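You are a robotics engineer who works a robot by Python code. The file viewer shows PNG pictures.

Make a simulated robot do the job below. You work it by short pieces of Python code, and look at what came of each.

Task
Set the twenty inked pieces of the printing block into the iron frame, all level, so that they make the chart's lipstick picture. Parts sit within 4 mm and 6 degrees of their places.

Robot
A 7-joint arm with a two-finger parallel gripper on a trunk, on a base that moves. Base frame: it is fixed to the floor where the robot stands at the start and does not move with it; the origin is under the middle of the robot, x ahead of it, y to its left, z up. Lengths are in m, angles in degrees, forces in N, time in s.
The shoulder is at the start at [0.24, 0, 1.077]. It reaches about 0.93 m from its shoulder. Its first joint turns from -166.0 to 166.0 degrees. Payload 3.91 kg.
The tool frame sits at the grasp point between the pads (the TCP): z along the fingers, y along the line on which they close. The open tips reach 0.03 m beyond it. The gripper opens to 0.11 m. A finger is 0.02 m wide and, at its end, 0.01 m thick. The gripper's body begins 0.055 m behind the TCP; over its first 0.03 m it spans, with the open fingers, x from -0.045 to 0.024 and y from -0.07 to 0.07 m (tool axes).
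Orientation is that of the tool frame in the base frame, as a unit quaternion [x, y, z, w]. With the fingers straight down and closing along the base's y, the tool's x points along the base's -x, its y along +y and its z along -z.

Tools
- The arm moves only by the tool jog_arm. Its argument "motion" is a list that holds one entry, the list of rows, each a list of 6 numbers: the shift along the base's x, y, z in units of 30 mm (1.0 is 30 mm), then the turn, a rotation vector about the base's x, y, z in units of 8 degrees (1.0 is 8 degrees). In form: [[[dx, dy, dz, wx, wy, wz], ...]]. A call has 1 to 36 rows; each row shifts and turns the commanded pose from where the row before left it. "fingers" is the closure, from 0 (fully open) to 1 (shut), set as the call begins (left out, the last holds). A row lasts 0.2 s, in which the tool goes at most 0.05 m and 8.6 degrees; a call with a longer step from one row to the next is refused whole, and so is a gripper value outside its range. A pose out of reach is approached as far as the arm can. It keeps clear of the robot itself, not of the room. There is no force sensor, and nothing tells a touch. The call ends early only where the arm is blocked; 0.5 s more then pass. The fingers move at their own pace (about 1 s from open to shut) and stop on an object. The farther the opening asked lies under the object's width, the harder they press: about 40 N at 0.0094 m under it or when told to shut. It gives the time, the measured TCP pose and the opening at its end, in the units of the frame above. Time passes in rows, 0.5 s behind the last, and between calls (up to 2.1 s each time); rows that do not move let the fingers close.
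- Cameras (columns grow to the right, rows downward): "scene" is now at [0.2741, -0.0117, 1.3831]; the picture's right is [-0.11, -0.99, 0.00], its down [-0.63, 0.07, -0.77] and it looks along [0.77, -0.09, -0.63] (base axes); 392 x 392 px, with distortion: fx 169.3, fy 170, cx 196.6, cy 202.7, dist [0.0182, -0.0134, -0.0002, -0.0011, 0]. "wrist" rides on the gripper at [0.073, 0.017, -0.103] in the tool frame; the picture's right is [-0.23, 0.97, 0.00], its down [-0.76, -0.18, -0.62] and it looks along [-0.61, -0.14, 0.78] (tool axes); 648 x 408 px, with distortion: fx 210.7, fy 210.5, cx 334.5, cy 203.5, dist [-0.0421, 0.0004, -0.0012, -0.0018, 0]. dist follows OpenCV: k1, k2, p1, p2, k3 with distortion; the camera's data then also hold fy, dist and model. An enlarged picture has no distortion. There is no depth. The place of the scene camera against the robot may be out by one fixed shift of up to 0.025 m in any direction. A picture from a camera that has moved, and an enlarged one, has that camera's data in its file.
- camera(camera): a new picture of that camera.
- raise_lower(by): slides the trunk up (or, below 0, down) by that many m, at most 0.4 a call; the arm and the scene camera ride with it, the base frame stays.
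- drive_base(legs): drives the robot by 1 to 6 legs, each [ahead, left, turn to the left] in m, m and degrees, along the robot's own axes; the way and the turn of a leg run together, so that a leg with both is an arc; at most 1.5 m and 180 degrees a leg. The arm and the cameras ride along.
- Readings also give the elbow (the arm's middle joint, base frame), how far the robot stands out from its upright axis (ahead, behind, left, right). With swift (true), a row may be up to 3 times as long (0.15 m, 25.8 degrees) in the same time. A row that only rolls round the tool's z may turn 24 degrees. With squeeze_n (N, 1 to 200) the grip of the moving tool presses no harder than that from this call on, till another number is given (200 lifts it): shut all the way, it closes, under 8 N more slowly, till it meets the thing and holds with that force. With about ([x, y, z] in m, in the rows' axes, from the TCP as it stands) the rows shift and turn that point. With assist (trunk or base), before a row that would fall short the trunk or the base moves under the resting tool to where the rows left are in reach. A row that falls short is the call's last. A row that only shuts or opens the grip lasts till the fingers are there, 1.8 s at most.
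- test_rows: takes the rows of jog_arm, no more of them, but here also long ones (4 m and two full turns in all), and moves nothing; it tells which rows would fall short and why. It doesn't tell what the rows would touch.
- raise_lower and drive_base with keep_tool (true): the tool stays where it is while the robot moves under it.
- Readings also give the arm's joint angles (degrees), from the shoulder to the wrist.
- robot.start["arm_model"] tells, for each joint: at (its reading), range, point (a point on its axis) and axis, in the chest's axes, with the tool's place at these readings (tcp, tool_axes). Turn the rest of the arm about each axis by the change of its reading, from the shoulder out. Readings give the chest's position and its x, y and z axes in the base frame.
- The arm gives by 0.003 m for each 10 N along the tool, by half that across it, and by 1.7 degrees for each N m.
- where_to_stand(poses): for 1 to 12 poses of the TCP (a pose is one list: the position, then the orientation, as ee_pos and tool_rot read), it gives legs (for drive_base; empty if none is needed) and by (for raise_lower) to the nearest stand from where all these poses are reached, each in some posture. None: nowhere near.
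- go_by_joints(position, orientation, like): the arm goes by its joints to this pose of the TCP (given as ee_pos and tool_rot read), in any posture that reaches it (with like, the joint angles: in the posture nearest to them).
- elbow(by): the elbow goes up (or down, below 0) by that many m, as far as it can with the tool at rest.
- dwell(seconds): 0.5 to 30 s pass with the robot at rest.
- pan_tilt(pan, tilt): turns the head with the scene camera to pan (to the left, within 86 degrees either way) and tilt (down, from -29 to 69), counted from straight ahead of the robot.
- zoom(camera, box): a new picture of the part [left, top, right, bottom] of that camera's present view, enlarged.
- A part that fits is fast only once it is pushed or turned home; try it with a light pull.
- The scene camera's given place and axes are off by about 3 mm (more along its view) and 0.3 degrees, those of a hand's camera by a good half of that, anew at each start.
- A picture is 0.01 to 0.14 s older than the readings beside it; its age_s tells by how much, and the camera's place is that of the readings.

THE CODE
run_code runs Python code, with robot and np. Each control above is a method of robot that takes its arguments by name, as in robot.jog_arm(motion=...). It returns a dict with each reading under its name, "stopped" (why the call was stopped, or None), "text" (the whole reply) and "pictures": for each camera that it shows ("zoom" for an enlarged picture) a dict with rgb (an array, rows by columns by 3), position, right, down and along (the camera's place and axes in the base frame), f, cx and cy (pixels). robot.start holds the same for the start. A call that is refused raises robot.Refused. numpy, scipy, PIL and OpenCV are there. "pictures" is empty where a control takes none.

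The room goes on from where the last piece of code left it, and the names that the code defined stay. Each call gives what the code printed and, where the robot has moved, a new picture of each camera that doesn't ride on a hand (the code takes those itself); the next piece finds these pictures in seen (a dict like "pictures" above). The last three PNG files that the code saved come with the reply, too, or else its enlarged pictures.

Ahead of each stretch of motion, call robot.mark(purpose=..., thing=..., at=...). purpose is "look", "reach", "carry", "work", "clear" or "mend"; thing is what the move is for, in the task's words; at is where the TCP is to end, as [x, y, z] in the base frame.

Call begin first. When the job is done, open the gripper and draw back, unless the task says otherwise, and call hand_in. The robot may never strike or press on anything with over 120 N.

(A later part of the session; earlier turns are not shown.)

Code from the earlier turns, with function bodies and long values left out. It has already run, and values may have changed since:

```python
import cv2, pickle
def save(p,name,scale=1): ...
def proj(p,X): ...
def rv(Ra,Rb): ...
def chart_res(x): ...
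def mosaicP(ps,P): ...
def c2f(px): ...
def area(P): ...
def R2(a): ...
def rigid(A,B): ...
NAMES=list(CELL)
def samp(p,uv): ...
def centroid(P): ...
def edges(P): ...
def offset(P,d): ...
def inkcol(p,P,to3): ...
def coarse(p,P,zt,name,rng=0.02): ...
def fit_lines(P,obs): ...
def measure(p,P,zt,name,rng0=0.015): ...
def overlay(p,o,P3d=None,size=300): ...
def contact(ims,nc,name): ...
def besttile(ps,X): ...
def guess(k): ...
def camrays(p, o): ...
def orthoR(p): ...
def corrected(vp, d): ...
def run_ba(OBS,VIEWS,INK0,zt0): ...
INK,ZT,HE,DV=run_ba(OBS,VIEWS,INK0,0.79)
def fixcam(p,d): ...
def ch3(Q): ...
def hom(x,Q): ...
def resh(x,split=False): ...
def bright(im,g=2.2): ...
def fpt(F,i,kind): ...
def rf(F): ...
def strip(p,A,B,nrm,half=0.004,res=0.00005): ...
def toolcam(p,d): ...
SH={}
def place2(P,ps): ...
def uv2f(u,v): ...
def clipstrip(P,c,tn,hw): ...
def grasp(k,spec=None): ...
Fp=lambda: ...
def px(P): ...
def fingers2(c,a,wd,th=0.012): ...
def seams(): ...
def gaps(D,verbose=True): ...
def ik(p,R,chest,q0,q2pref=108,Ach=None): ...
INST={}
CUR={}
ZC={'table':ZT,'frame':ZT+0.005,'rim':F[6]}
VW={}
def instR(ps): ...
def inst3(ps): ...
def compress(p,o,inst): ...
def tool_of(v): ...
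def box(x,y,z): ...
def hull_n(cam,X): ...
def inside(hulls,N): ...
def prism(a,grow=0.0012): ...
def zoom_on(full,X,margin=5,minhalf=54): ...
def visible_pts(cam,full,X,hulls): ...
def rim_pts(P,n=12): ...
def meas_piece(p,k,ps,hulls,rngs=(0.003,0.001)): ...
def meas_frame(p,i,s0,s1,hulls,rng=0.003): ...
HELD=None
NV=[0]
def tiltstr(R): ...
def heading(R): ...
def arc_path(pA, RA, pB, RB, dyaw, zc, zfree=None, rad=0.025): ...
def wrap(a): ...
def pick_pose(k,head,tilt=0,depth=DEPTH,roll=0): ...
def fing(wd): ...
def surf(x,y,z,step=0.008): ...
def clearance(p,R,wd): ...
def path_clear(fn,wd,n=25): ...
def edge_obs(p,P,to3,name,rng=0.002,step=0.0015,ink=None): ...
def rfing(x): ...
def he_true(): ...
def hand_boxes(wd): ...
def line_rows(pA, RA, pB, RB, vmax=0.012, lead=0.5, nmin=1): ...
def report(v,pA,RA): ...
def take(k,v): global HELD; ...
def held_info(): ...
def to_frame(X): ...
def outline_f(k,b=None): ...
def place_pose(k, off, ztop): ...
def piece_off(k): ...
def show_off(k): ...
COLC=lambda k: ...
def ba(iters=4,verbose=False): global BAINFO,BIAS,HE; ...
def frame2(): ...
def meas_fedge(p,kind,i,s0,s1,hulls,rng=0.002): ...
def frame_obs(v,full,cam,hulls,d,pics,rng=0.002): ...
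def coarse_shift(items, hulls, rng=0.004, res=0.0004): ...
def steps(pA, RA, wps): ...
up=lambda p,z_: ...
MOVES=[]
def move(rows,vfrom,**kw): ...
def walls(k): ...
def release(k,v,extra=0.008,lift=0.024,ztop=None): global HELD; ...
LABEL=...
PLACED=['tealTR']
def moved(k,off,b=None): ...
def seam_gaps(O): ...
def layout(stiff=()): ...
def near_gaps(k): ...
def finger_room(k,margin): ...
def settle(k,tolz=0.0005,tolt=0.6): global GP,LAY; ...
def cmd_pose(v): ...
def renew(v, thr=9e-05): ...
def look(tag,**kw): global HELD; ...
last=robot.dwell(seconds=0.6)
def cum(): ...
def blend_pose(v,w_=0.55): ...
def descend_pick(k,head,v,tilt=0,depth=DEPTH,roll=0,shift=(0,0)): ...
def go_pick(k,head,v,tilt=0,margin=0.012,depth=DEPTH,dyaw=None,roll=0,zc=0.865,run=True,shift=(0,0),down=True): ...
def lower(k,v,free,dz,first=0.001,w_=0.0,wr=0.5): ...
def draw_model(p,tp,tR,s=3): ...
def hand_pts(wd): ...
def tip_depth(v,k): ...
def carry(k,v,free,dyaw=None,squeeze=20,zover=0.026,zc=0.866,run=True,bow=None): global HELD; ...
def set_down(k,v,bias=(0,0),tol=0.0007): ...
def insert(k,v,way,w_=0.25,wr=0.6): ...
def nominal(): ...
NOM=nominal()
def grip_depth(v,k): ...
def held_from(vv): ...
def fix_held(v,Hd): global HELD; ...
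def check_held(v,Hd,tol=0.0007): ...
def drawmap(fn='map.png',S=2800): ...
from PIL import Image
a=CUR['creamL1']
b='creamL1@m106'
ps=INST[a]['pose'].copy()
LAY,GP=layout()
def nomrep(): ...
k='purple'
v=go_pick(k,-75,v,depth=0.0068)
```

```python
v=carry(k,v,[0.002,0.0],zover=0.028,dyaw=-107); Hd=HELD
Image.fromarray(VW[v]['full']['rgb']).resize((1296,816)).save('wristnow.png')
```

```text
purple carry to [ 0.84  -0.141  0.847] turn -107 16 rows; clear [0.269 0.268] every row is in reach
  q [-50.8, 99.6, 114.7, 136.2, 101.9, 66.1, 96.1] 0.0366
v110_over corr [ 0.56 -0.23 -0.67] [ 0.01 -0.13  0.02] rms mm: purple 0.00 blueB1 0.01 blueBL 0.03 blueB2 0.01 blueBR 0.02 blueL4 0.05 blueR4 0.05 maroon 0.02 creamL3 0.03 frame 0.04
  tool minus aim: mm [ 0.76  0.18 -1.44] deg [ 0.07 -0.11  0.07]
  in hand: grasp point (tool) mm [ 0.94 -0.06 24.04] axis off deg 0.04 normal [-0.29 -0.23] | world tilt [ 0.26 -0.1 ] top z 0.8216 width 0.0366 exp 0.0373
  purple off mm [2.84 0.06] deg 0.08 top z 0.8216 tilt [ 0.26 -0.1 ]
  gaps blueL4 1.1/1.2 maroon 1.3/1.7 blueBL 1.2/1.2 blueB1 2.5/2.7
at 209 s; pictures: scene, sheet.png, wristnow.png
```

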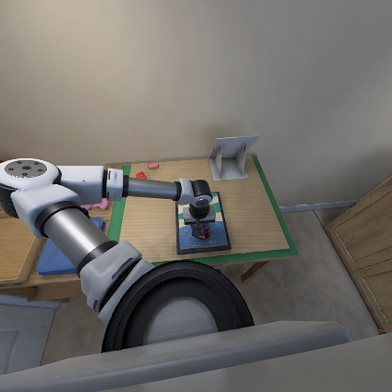

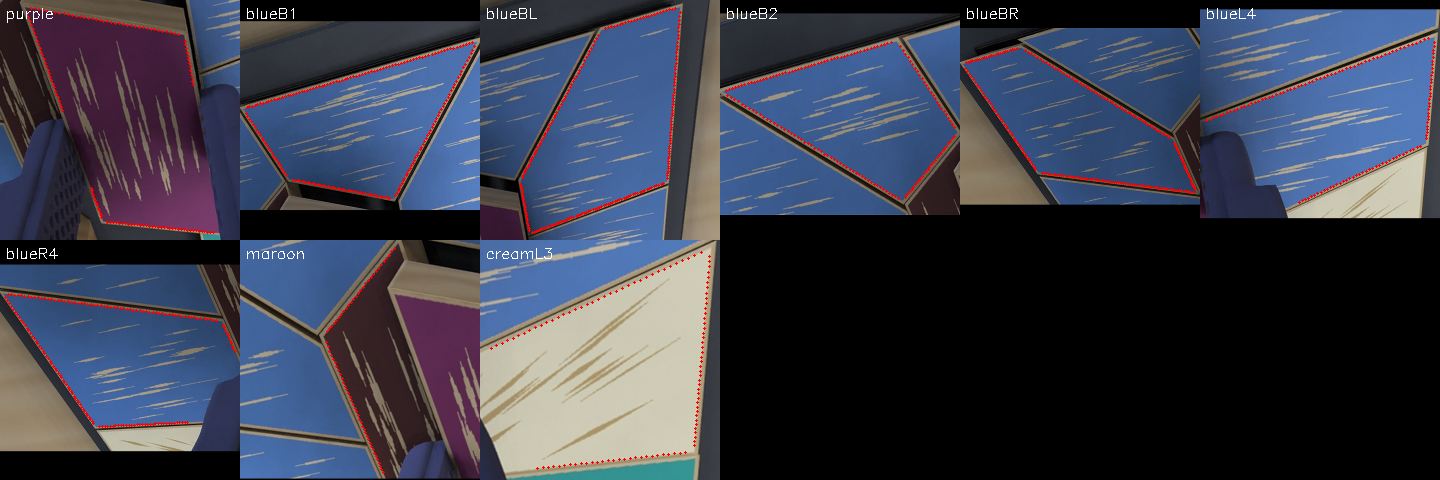

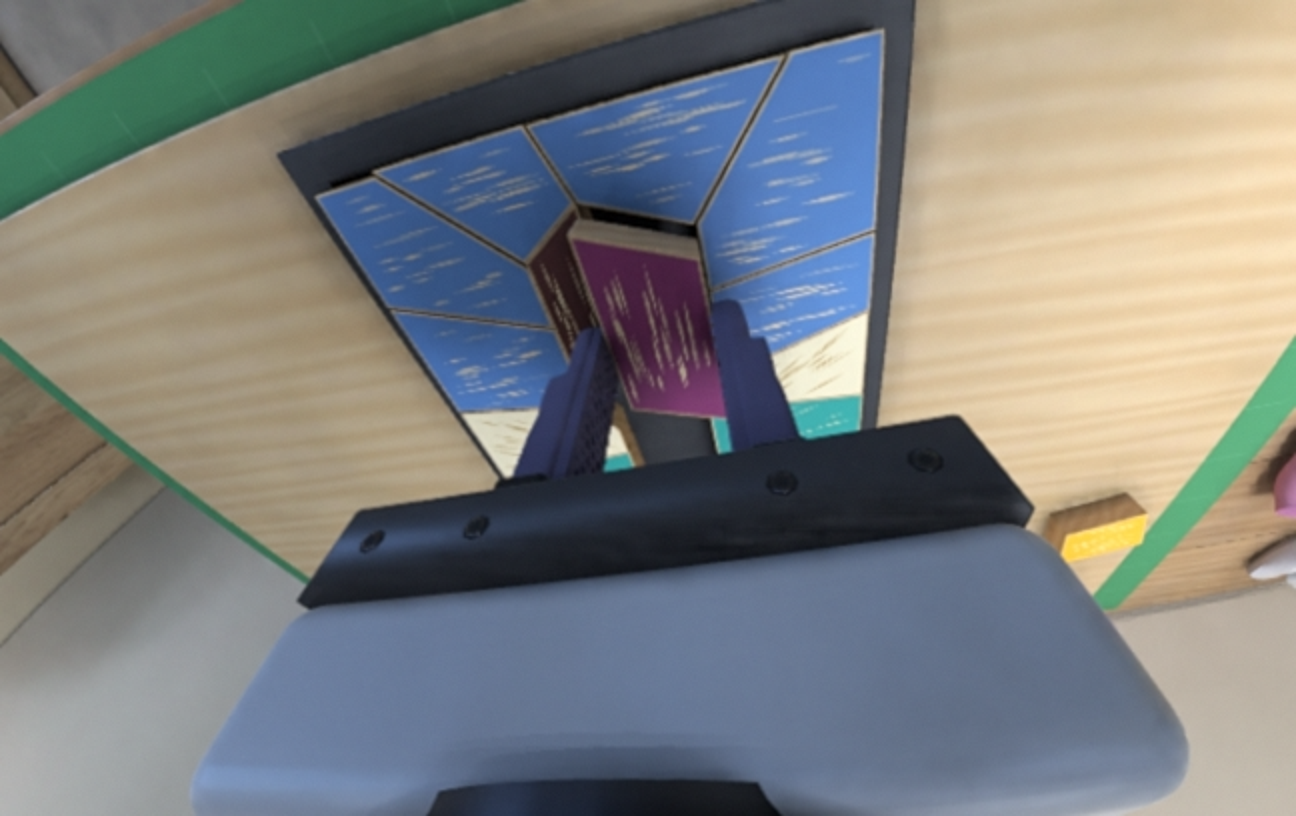

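```python
v=lower(k,v,[0.001,0.0],0.0165,w_=0.5)
print(check_held(v,Hd), grip_depth(v,k))
```

```text
delta [ -0.64  -0.04 -10.72] q [-50.7, 97.8, 115.8, 135.6, 104.0, 66.5, 95.8]
v111_low corr [-1.47 -0.08 -0.55] [-0.03 -0.06  0.05] rms mm: purple 0.00 blueB1 0.01 blueBL 0.03 blueB2 0.01 blueBR 0.01 blueL4 0.01 blueR4 0.05 maroon 0.02 creamL3 0.17 frame 0.04
  nudged creamL3 [0.04 0.31] deg 0.03
  tool minus aim: mm [ 0.78 -0.09  1.26] deg [ 0.2  -0.13  0.05]
  in hand: grasp point (tool) mm [ 0.93 -0.08 24.05] axis off deg 0.03 normal [-0.25 -0.23] | world tilt [ 0.2  -0.17] top z 0.8128 width 0.0366 exp 0.0373
  purple off mm [ 2.67 -0.22] deg 0.19 top z 0.8128 tilt [ 0.2  -0.17]
  gaps blueL4 1.2/1.5 maroon 0.9/1.4 blueBL 1.5/1.5 blueB1 2.4/2.7
  in-hand change 0.02 mm
True 0.006
at 210 s; pictures: scene, sheet.png
```

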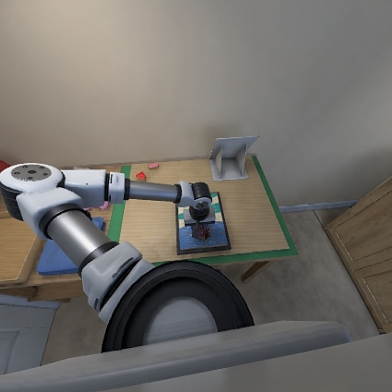

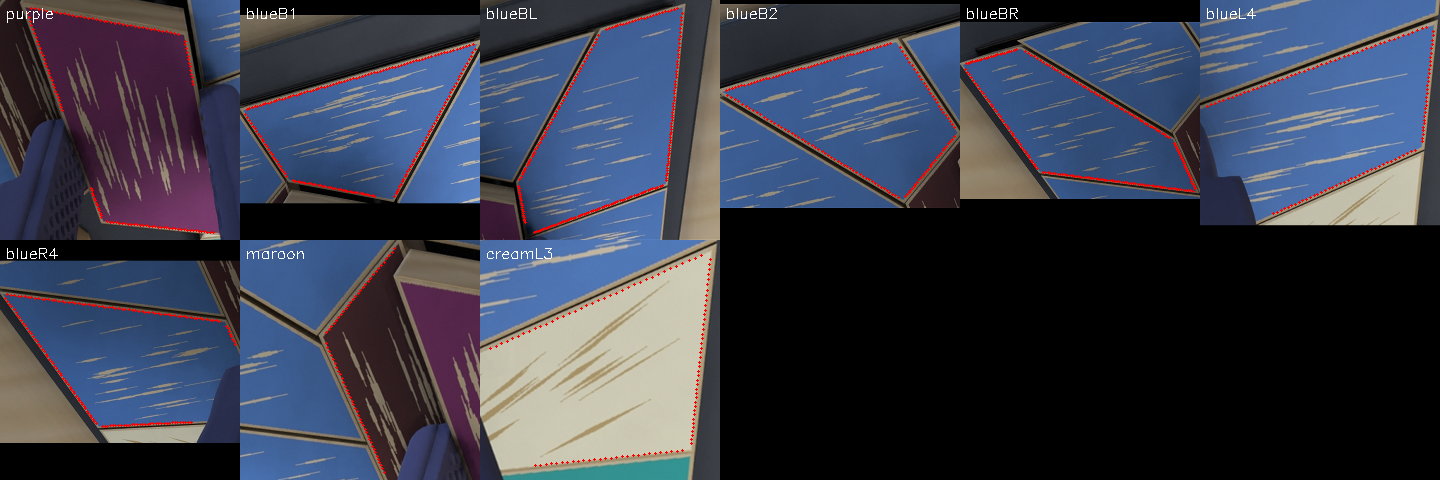

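```python
def unnudge(n,v):
    b=CUR[n]; olds=[a for a in INST if INST[a]['k']==n and INST[a]['cls']=='frame' and a!=b]
    for vv in VW: VW[vv]['obs']=[o for o in VW[vv]['obs'] if o[0]!=b]
    CUR[n]=olds[-1]; del INST[b]; ba(3); print(n,'back to',CUR[n])
unnudge('creamL3',v)
d=grip_depth(v,k); f_=[-0.0005,0.0]
v=insert(k,v,[([0.0008,0],0.014),([0,0],0.0105),(f_,d+0.0014)],w_=0.25)
print(check_held(v,Hd), tip_depth(v,k))
```

```text
creamL3 back to creamL3@mv99
  delta [ -2.02   0.16 -10.2 ] q [-50.7, 96.7, 117.4, 135.3, 105.8, 65.6, 95.5]
v112_in corr [ 0.39 -0.37 -0.5 ] [-0.05  0.14 -0.05] rms mm: purple 0.00 blueBL 0.05 blueB2 0.01 blueB1 0.10 blueBR 0.02 blueL4 0.04 blueR4 0.02 maroon 0.01 creamL3 0.23 frame 0.10
  nudged creamL3 [0.1 0.3] deg 0.18
  nudged blueB1 [-0.16  0.04] deg 0.20
  tool minus aim: mm [-0.36 -0.34 -0.7 ] deg [-0.29 -0.03  0.07]
  in hand: grasp point (tool) mm [ 0.94 -0.07 24.02] axis off deg 0.04 normal [-0.24 -0.3 ] | world tilt [-0.22 -0.04] top z 0.8018 width 0.0366 exp 0.0373
  purple off mm [ 0.01 -0.7 ] deg 0.24 top z 0.8018 tilt [-0.22 -0.04]
  gaps blueL4 1.7/1.9 maroon 0.4/1.0 blueBL 2.0/2.0 blueB1 0.3/0.5
  in-hand change 0.02 mm
True [6.2 5.9 6.1 5.8]
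at 211 s; pictures: scene, sheet.png
```

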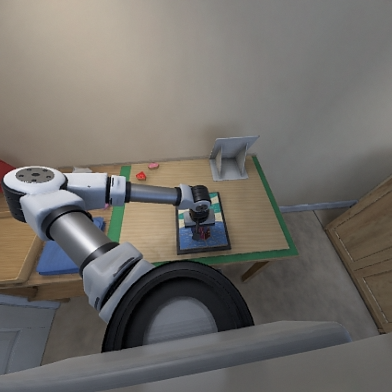

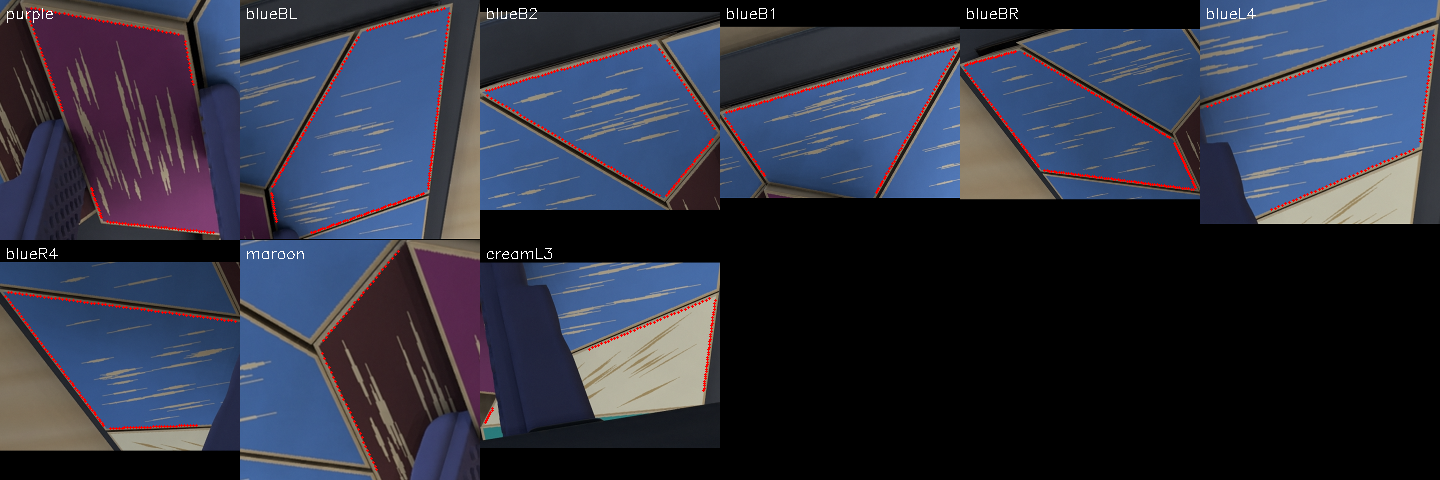

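```python
def release(k,v,extra=0.008,lift=0.024,pre=0.0):
    global HELD
    tp,tR=tool_of(v); ps=INST[CUR[k]]['pose'].copy(); wd=grasp(k)[2]
    robot.mark(purpose='clear', thing=LABEL[k], at=(tp+[0,0,lift]).tolist())
    first=[[0,0,pre/0.03,0,0,0],[0]*6,[0]*6] if pre else [[0]*6]
    rows=first+steps(tp+[0,0,pre],tR,[(tp+[0,0,lift*0.4],tR),(tp+[0,0,lift],tR)])
    move(rows,v,fingers=fing(wd+extra))
    HELD=None; c=centroid(SH[k]); cw=inst3(ps)(c[None])[0]
    a=k+'@f%d'%NV[0]; INST[a]=dict(k=k,cls='frame',pose=np.r_[cw[:2]-R2(ps[2])@c,ps[2],ZC['frame'],0,0],free=True); CUR[k]=a
    v=look('left',focus=k,maxn=11); show_off(k)
    return v
v=release(k,v,extra=0.006,lift=0.02,pre=0.0006); settle(k)
print([(a_,b_,round(float(g),2)) for a_,b_,g in GP if a_ not in PLACED or (b_ in NAMES and b_ not in PLACED)])
Image.fromarray(VW[v]['full']['rgb']).resize((1296,816)).save('wristnow.png')
```

```text
v113_left corr [-0.34  0.2  -0.7 ] [ 0.02 -0.09 -0.03] rms mm: purple 0.00 blueB1 0.01 blueBL 0.02 blueB2 0.02 blueBR 0.01 maroon 0.04 blueL4 0.02 creamL3 0.03 blueR4 0.03 creamR3 0.03 tealL2 0.04 frame 0.04
  purple off mm [ 0.27 -0.98] deg 0.35 top z 0.7950 tilt [-0.03 -0.06]
  level purple dz -0.03 mm, tilt 0.06
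  gaps blueL4 1.9/2.2 maroon 0.1/0.8 blueBL 2.3/2.4 blueB1 0.7/0.9
[('creamT', 'red', 0.99), ('creamT', 'red', 1.06), ('red', 'tealTR', 1.0), ('red', 'tealTR', 1.23), ('red', 'yellow', 0.89), ('red', 'yellow', 0.92), ('creamL1', 'red', 1.17), ('creamL1', 'red', 1.23), ('creamR1', 'red', 1.23), ('creamR1', 'red', 1.18), ('tealL2', 'yellow', 0.86), ('tealL2', 'yellow', 0.93), ('tealR2', 'yellow', 1.01), ('tealR2', 'yellow', 0.92), ('creamL3', 'pink', 1.88), ('creamL3', 'pink', 1.69), ('pink', 'yellow', 0.89), ('pink', 'yellow', 0.92), ('pink', 'purple', 0.87), ('pink', 'purple', 0.98), ('creamR3', 'pink', 1.37), ('creamR3', 'pink', 1.39), ('creamR3', 'yellow', 1.41), ('creamR3', 'yellow', 1.37), ('maroon', 'pink', 1.44), ('maroon', 'pink', 1.26)]
at 213 s; pictures: scene, sheet.png, wristnow.png
```

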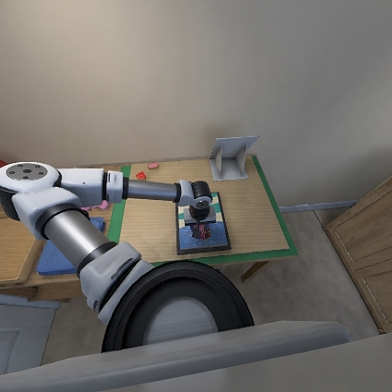

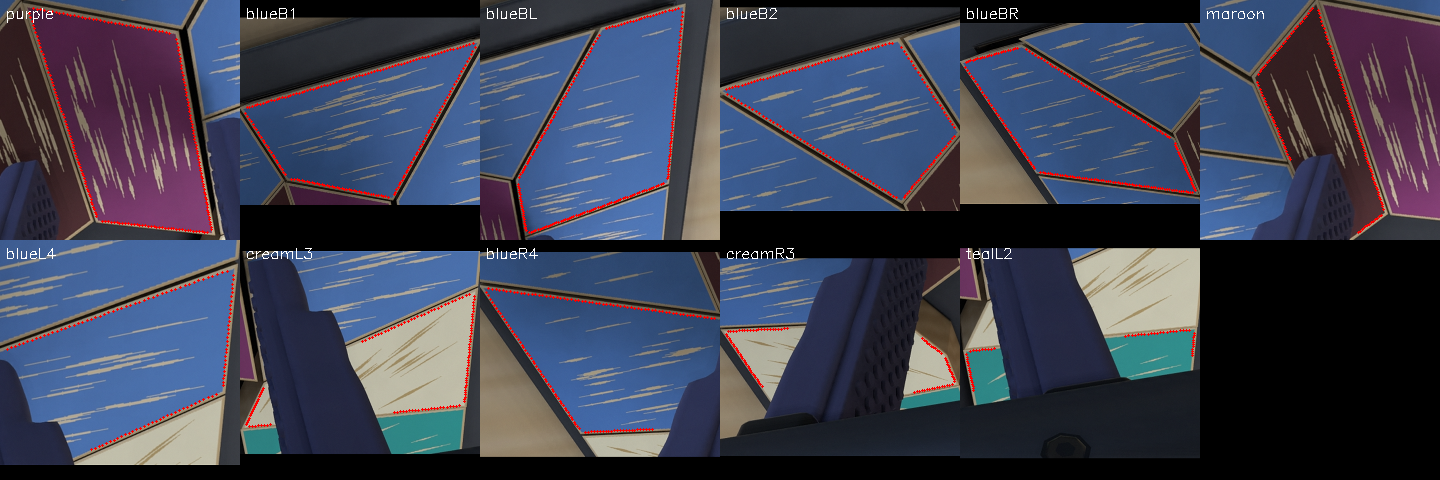

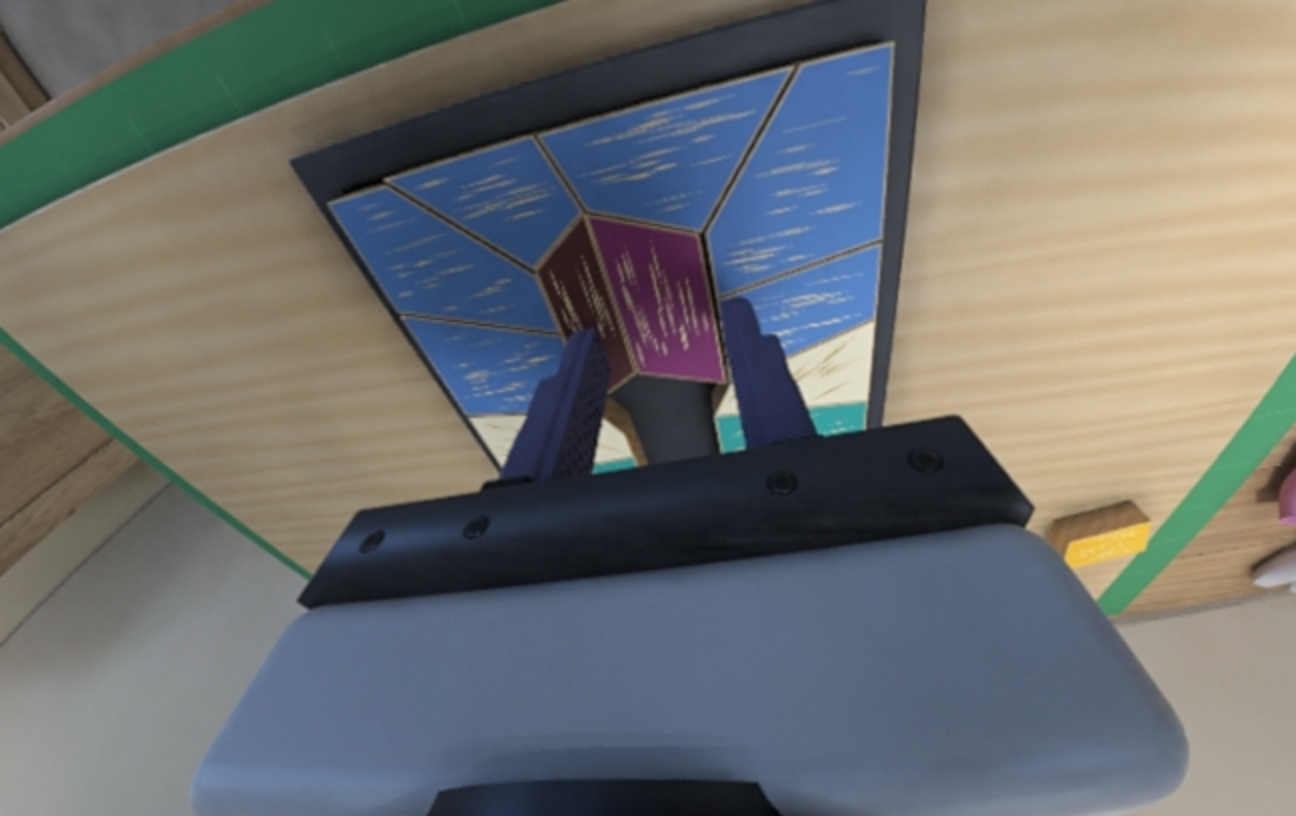

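```python
print(last['text'])
for kk,h,kw in [('red',-151,{}),('red',-151,dict(tilt=-10)),('pink',99,{}),('pink',-81,{}),('yellow',-80,{})]:
    go_pick(kk,h,v,depth=0.0068,run=False,**kw)
```

```text
t: 213.1
ee_pos: [0.8364, -0.1431, 0.8464]
tool_rot: [0.013, 1.0, -0.005, 0.004]
gripper_width: 0.0435
joint angles: [-51.3, 98.6, 114.7, 136.5, 102.7, 66.3, 95.8]
elbow: [0.7775, 0.1826, 1.1992]
joints allow a turn about the tool's z of: [80.0, -290.0]
trunk travel left (down, up): [-0.676, 0.006]
robot x, y, heading: [0.2895, -0.0782, 0.2]
stands out: [0.593, 0.34, 0.34, 0.34]
chest position: [0.4293, -0.0775, 1.1615]
chest axes: [[1.0, 0.0061, 0.0], [-0.0061, 1.0, 0.0], [0.0, 0.0, 1.0]]
head pan, tilt: [-7.9, 56.0]
red pick [1.198 0.12  0.812] turn 31 15 rows; clear [0.219 0.075] [0.32  0.075] finger room (np.float64(0.028300000000000002), 'pink') every row is in reach
red pick [1.194 0.118 0.813] turn 31 14 rows; clear [0.223 0.093] [0.304 0.093] finger room (np.float64(0.028300000000000002), 'pink') every row is in reach
pink pick [1.265 0.057 0.812] turn -79 15 rows; clear [0.188 0.002] [0.272 0.002] finger room (np.float64(0.045700000000000005), 'red') would fall short: row 8, 9, 10, 11, 12, 13, 14, 15 (row 8: joint 7 at its end (1 is at the shoulder); short by 0.033 m and 6.0 degrees; no clear posture reaches the last pose from here; it does with the base 0.1 m ahead and 0.0 to the left; it does with the tool turned by [5.0, -30.0, 0.0] degrees about the base axes; with assist the robot looks for a place from which the rows are in reach)
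pink pick [1.265 0.057 0.812] turn 101 15 rows; clear [0.172 0.002] [0.22  0.002] finger room (np.float64(0.045700000000000005), 'red') would fall short: row 14, 15, 16 (row 14: the arm is stretched; short by 0.027 m and 6.0 degrees; no clear posture reaches the last pose from here; it does with the base 0.1 m ahead and 0.0 to the left; it does with the tool turned by [5.0, -30.0, 0.0] degrees about the base axes; with assist the robot looks for a place from which the rows are in reach)
yellow pick [1.095 0.12  0.812] turn 102 14 rows; clear [0.247 0.174] [0.286 0.174] finger room (np.float64(0.0389), 'red') every row is in reach
at 213 s; pictures: scene
```

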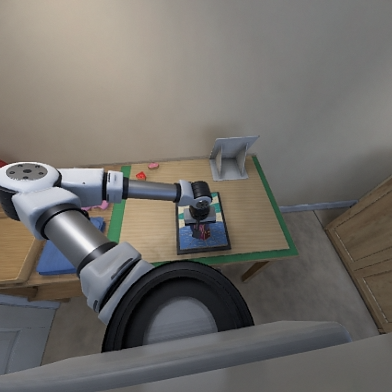

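```python
q0=last['joint angles']; ch=np.array(last['chest position'])
for roll in (3,-3):
    pT,RT,wd=pick_pose('pink',99,0,0.0068,roll); print(roll,pT.round(4),np.round(clearance(pT,RT,wd+0.016),4))
pP,RP,_=pick_pose('pink',99,0,0.0068,3)
if clearance(pP,RP,0.047)[1]<0.003: pP,RP,_=pick_pose('pink',99,0,0.0068,-3)
pR_,RR_,_=pick_pose('red',-151,0,0.0068)
from scipy.spatial.transform import Rotation as Rot
poses=[np.r_[pP,Rot.from_matrix(RP).as_quat()].tolist(),np.r_[pR_,Rot.from_matrix(RR_).as_quat()].tolist()]
print(robot.where_to_stand(poses=poses)['text'])
for dx,dy in [(0,0),(0.03,0),(0.04,0),(0.05,0),(0.045,0.028),(0.06,0)]:
    out=[]
    for p_,R_ in [(pP,RP),(pR_,RR_)]:
        q,e,pts=ik(p_,R_,ch+[dx,dy,0],[-67.6, 95.4, 113.6, 95.6, 86.3, 66.2, 48.4],q2pref=95); out.append((q.round(0).tolist(),round(e,4)))
    print(dx,dy,out,'stool %.3f'%(np.hypot(0.686-0.2895-dx,0.106+0.0782-dy)-0.34))
print(robot.start['arm_model'])
```

```text
3 [1.2665 0.057  0.8123] [ 0.2732 -0.0079]
-3 [1.2637 0.0565 0.8123] [0.2698 0.006 ]
legs: [[0.075, 0.0, 0.0]]
by: -0.1
0 0 [([-21.0, 86.0, 128.0, 27.0, 57.0, 68.0, -100.0], np.float64(0.0292)), ([-25.0, 91.0, 145.0, 31.0, 39.0, 66.0, 157.0], np.float64(0.0))] stool 0.097
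0.03 0 [([-16.0, 87.0, 148.0, 21.0, 34.0, 67.0, -94.0], np.float64(0.0)), ([-35.0, 95.0, 133.0, 49.0, 55.0, 62.0, 147.0], np.float64(0.0))] stool 0.070
0.04 0 [([-20.0, 92.0, 145.0, 32.0, 39.0, 62.0, -99.0], np.float64(0.0)), ([-38.0, 95.0, 130.0, 53.0, 60.0, 62.0, 145.0], np.float64(0.0))] stool 0.061
0.05 0 [([-23.0, 93.0, 141.0, 39.0, 46.0, 61.0, -102.0], np.float64(0.0)), ([-40.0, 95.0, 128.0, 57.0, 63.0, 62.0, 142.0], np.float64(0.0))] stool 0.052
0.045 0.028 [([-21.0, 93.0, 141.0, 39.0, 46.0, 61.0, -105.0], np.float64(0.0)), ([-38.0, 95.0, 127.0, 59.0, 64.0, 62.0, 139.0], np.float64(0.0))] stool 0.045
0.06 0 [([-27.0, 94.0, 136.0, 45.0, 52.0, 60.0, -106.0], np.float64(0.0)), ([-43.0, 95.0, 126.0, 61.0, 66.0, 62.0, 140.0], np.float64(0.0))] stool 0.044
{'at': [-91.85, 102.81, 63.52, 109.01, 68.08, 109.77, 155.95], 'range': [[-164.0, 164.0], [-66.0, 124.0], [-147.0, 147.0], [2.0, 147.0], [-164.0, 164.0], [-115.0, 115.0], [-172.0, 172.0]], 'point': [[0.1, 0.0, 0.1], [0.1, 0.0, 0.0], [0.0966, 0.1053, 0.024], [0.1203, 0.3484, 0.0952], [0.2286, 0.3359, 0.1466], [0.4389, 0.242, 0.2296], [0.4389, 0.242, 0.1596]], 'axis': [[0.0, 0.0, -1.0], [0.9995, 0.0323, 0.0], [-0.0315, 0.9746, 0.2218], [0.4392, 0.2128, -0.8728], [0.8591, -0.3835, 0.3388], [0.4076, 0.9132, 0.0001], [0.0005, -0.0001, -1.0]], 'slides': [False, False, False, False, False, False, False], 'tcp': [0.439, 0.242, 0.0246], 'tool_axes': [[-1.0, 0.0001, -0.0005], [0.0001, 1.0, -0.0001], [0.0005, -0.0001, -1.0]]}
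at 213 s; pictures: scene
```

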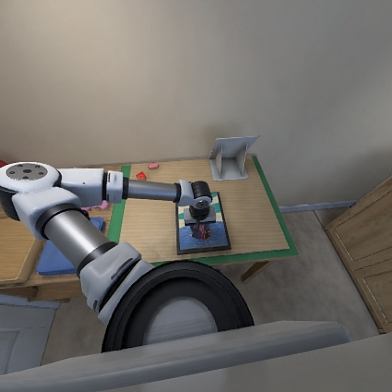

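```python
k='red'
robot.mark(purpose='reach', thing=LABEL[k], at=pR_.tolist())
before=last
last=robot.drive_base(legs=[[0.05,0,0]]); print(last['text'])
full=robot.camera(camera='wrist')['pictures']['wrist']
Image.fromarray(full['rgb']).resize((1296,816)).save('wristnow.png')
```

```text
t: 214.3
ee_pos: [0.8857, -0.1421, 0.8462]
tool_rot: [0.014, 1.0, -0.004, 0.002]
gripper_width: 0.0435
joint angles: [-51.3, 98.6, 114.7, 136.5, 102.7, 66.4, 95.8]
elbow: [0.8237, 0.1854, 1.1981]
trunk travel left (down, up): [-0.676, 0.007]
robot x, y, heading: [0.3353, -0.0827, 0.3]
stands out: [0.594, 0.34, 0.34, 0.34]
chest position: [0.478, -0.0778, 1.1606]
chest axes: [[1.0, 0.0061, -0.0007], [-0.0061, 1.0, 0.0], [0.0007, 0.0, 1.0]]
head pan, tilt: [-7.9, 56.0]
at 214 s; pictures: scene, wristnow.png
```

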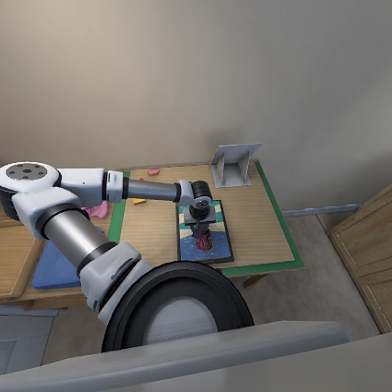

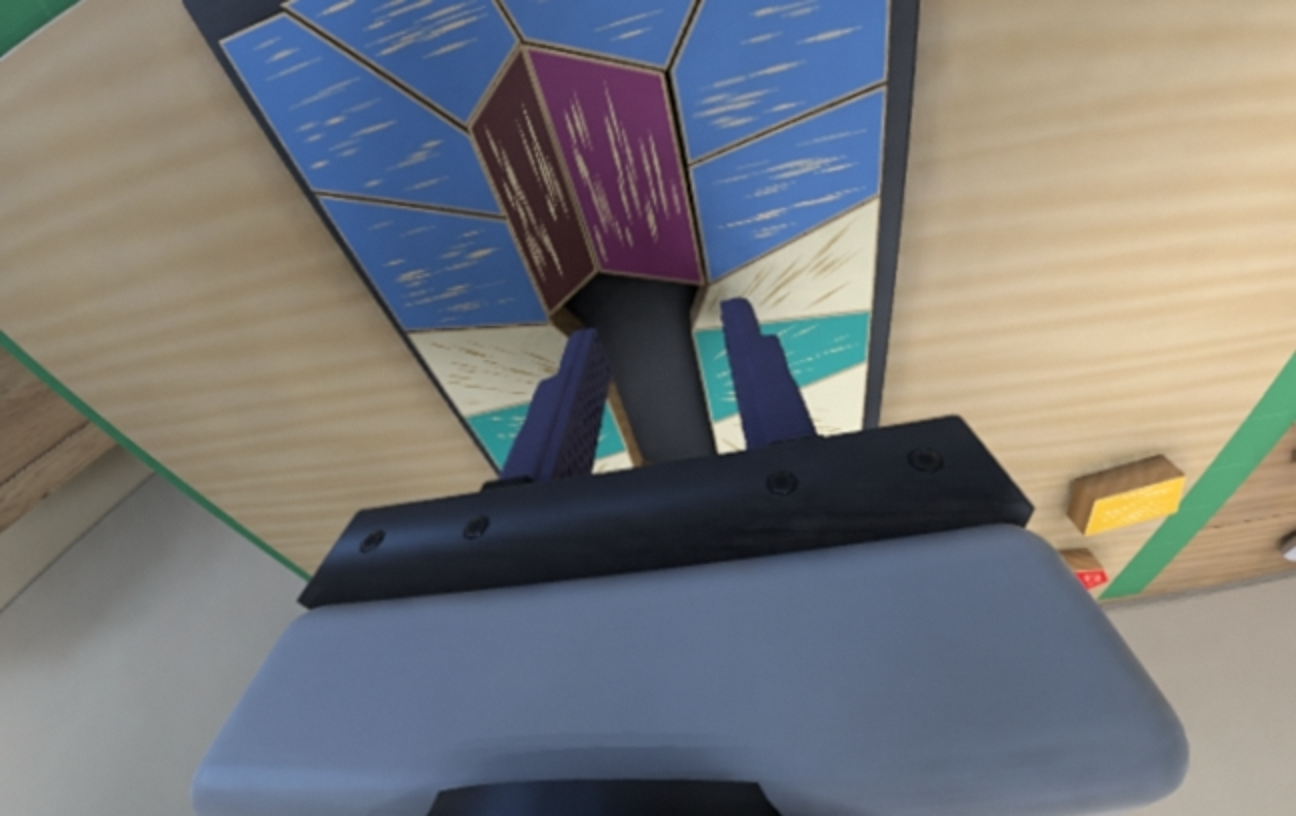

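```python
vprev=v
pc,Rc_=cmd_pose(vprev); pa,Ra_=tool_of(vprev)
v=look('drive',maxn=10)
pb,Rb_=tool_of(v)
print('tool moved',((pb-pa)*1000).round(2),np.degrees(rv(Ra_,Rb_)).round(2),'cmd-actual before',((pc-pa)*1000).round(2))
# book the drive as a move of the commanded pose by what it was measured to be
MOVES.append(dict(v=vprev,nv=NV[0]-1,d=pb-pa,R=Rb_@Ra_.T,rows=[],read=last))
C=cum(); print([(c[0],c[1].round(1)) for c in C[-4:]])
print('cmd-actual now',((cmd_pose(v)[0]-pb)*1000).round(2))
go_pick('red',-151,v,depth=0.0068,run=False)
```

```text
v114_drive corr [-1.02 -0.64  0.64] [ 0.01 -0.1   0.05] rms mm: purple 0.02 blueL4 0.02 maroon 0.07 creamL3 0.02 blueBR 0.02 blueR4 0.05 blueBL 0.03 tealL2 0.07 blueB2 0.01 blueB1 0.01 frame 0.03
tool moved [48.31  0.28 -0.22] [0.01 0.06 0.01] cmd-actual before [0.2  1.36 0.85]
[('v111_low', array([0.2, 0.6, 1.7])), ('v112_in', array([-0.4,  0.3,  0.8])), ('v113_left', array([-0.9, -0.8,  0. ])), ('v114_drive', array([-0.9, -0.8,  0. ]))]
cmd-actual now [0.25 1.27 0.78]
red pick [1.198 0.12  0.812] turn 31 13 rows; clear [0.201 0.075] [0.32  0.075] finger room (np.float64(0.028300000000000002), 'pink') every row is in reach
at 214 s; pictures: scene, sheet.png
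```

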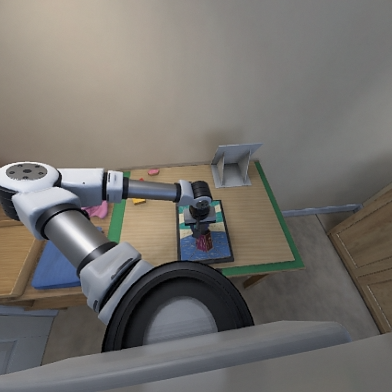

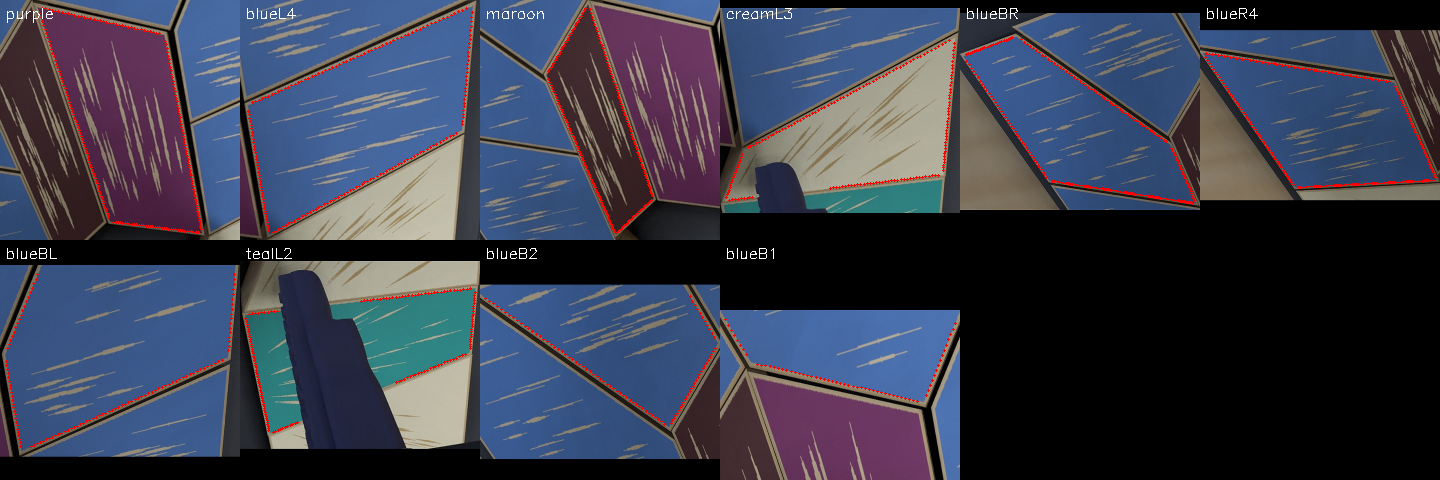

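```python
k='red'
v=go_pick(k,-151,v,depth=0.0068)
carry(k,v,[-0.002,0.0],zover=0.028,dyaw=149,run=False)
Image.fromarray(VW[v]['full']['rgb']).resize((1296,816)).save('wristnow.png')
```

```text
red pick [1.198 0.12  0.812] turn 31 13 rows; clear [0.201 0.075] [0.32  0.075] finger room (np.float64(0.028300000000000002), 'pink') every row is in reach
  q [-45.6, 89.4, 110.7, 59.6, 79.7, 71.7, 138.6]
v115_hover corr [-1.15 -0.81  0.33] [-0.05  0.05 -0.07] rms mm: red 0.03 yellow 0.01 pink 0.01
  tool minus aim: mm [-3.29  0.03 -1.57] deg [-0.04 -0.27 -0.19]
v116_down corr [-1.05  0.59  0.15] [ 0.01  0.13 -0.06] rms mm: red 0.02 yellow 0.01 pink 0.00
  tool minus aim: mm [-1.4  -1.91  0.08] deg [-0.04 -0.25  0.3 ]
  in hand: grasp point (tool) mm [-2.08  1.02 23.26] axis off deg -0.29 normal [-0.2  -0.16] | world tilt [-0.01  0.01] top z 0.7892 width 0.0553 exp 0.0433
red carry to [ 0.97  -0.159  0.846] turn 149 21 rows; clear [0.101 0.073] every row is in reach
at 218 s; pictures: scene, sheet.png, wristnow.png
```

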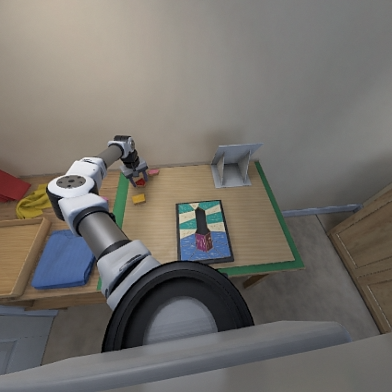

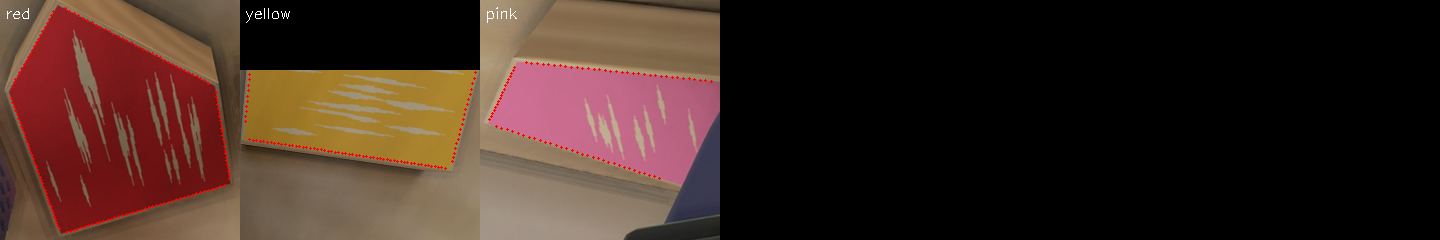

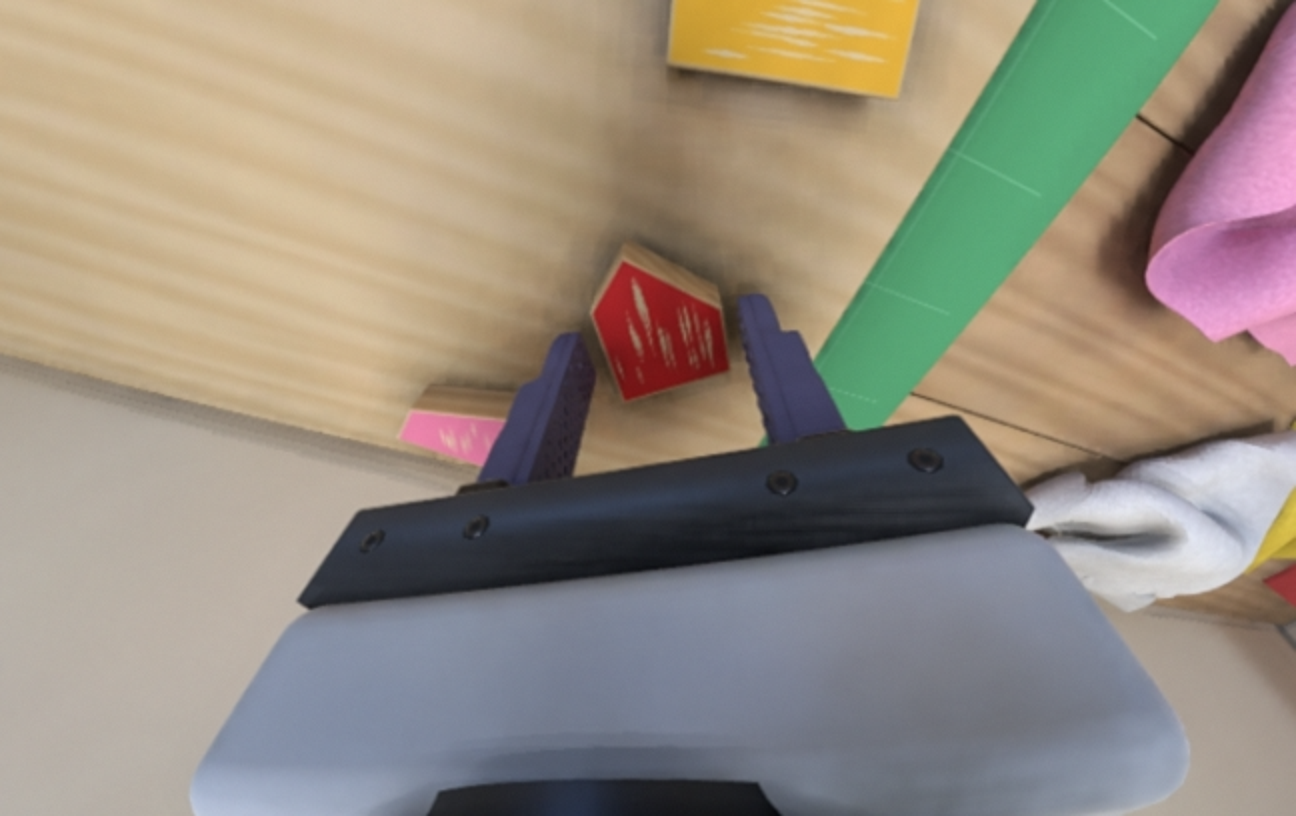

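```python
full=VW[v]['full']; d_=VW[v]['d']+HE
z1=robot.zoom(camera='wrist',box=[0,150,120,230])['pictures']['zoom']; z2=robot.zoom(camera='wrist',box=[130,180,250,260])['pictures']['zoom']
z3=robot.zoom(camera='wrist',box=[560,260,648,348])['pictures']['zoom']
def drawline(p,X,col,im):
    uv=proj(p,np.array(X)); cv2.polylines(im,[np.round(uv*16).astype(np.int32)],False,col,1,shift=4,lineType=cv2.LINE_AA)
ims=[]
for z in (z1,z2,z3):
    p=fixcam(z,d_); im=z['rgb'].copy(); ys=np.linspace(-0.2,0.9,120)
    for dx,zz,col in [(0,0.769,(255,0,0)),(-0.02,0.769,(0,160,0)),(0,0.758,(0,0,255))]:
        X=np.c_[1.2978+(ys+0.88)*0.0316+dx,ys,0*ys+zz]; X=X[(X-p['position'])@p['along']>0.02]
        uv=proj(p,X)
        for u in uv: cv2.circle(im,(int(u[0]),int(u[1])),2,col,-1)
    ims.append(im); print(im.shape)
for i,im in enumerate(ims): save(im,'e%d.png'%i,1.5)
```

```text
(411, 648, 3)
(411, 648, 3)
(411, 648, 3)
at 218 s; pictures: e0.png, e1.png, e2.png
```

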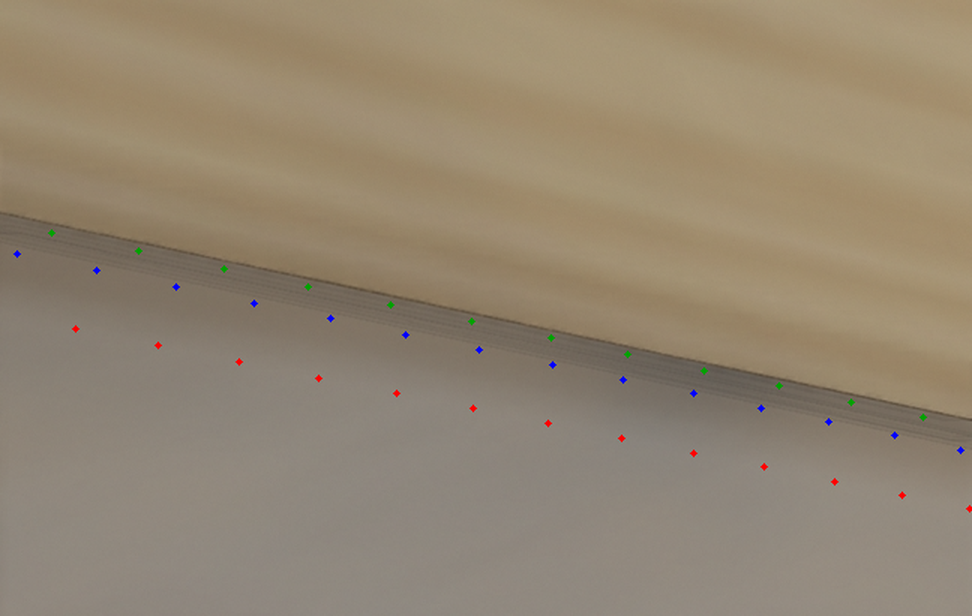

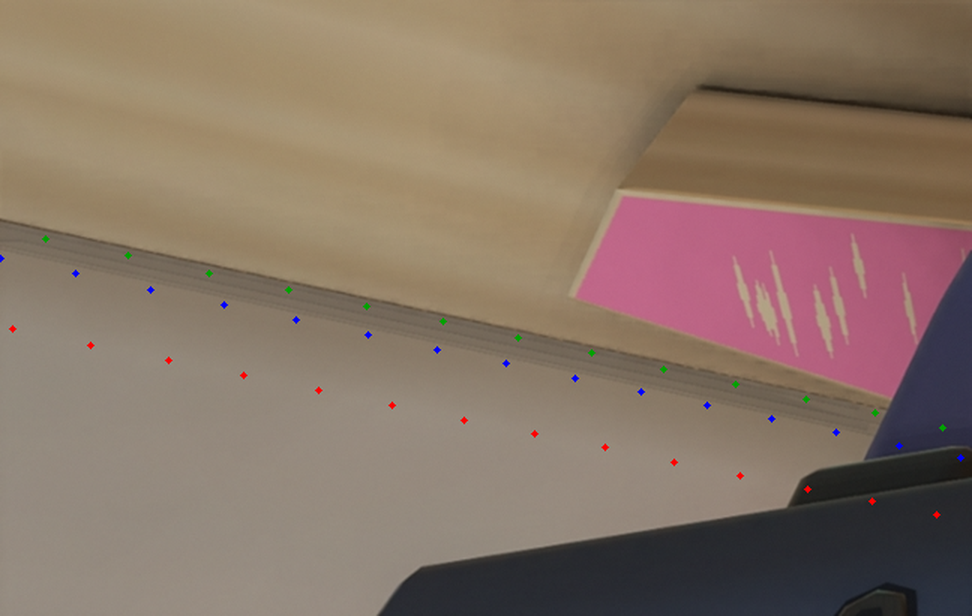

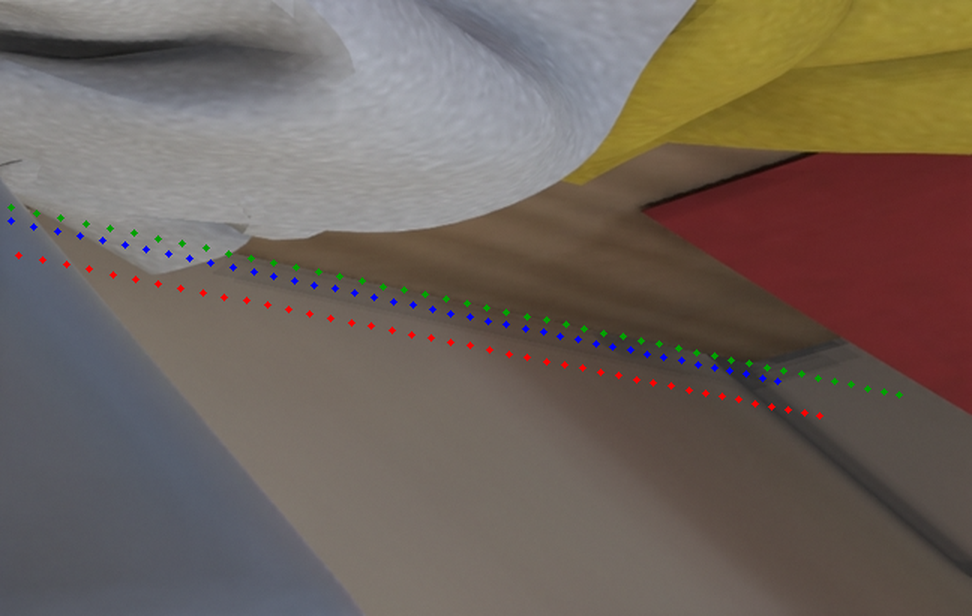

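```python
v=carry(k,v,[-0.002,0.0],zover=0.028,dyaw=149); Hd=HELD
Image.fromarray(VW[v]['full']['rgb']).resize((1296,816)).save('wristnow.png')
```

```text
red carry to [ 0.97  -0.159  0.846] turn 149 21 rows; clear [0.101 0.073] every row is in reach
  q [-40.2, 105.8, 117.9, 120.7, 89.5, 58.7, -74.2] 0.0426
v117_over corr [-0.54  0.14  1.12] [ 0.04  0.06 -0.07] rms mm: red 0.00 tealTR 0.04 creamT 0.02 tealTL 0.02 creamR1 0.01 tealR2 0.03 creamL1 0.04 tealL2 0.10 frame 0.04
  tool minus aim: mm [ 1.26 -1.52  0.64] deg [ 0.35  0.02 -0.11]
  in hand: grasp point (tool) mm [-2.11 -0.08 23.16] axis off deg 0.18 normal [-0.23 -0.22] | world tilt [ 0.28 -0.01] top z 0.8238 width 0.0426 exp 0.0433
  red off mm [-0.79 -1.66] deg 0.11 top z 0.8238 tilt [ 0.28 -0.01]
  gaps creamT 2.3/2.5 tealTR 0.8/0.8 creamL1 2.5/2.7 creamR1 -0.2/-0.1
at 224 s; pictures: scene, sheet.png, wristnow.png
```

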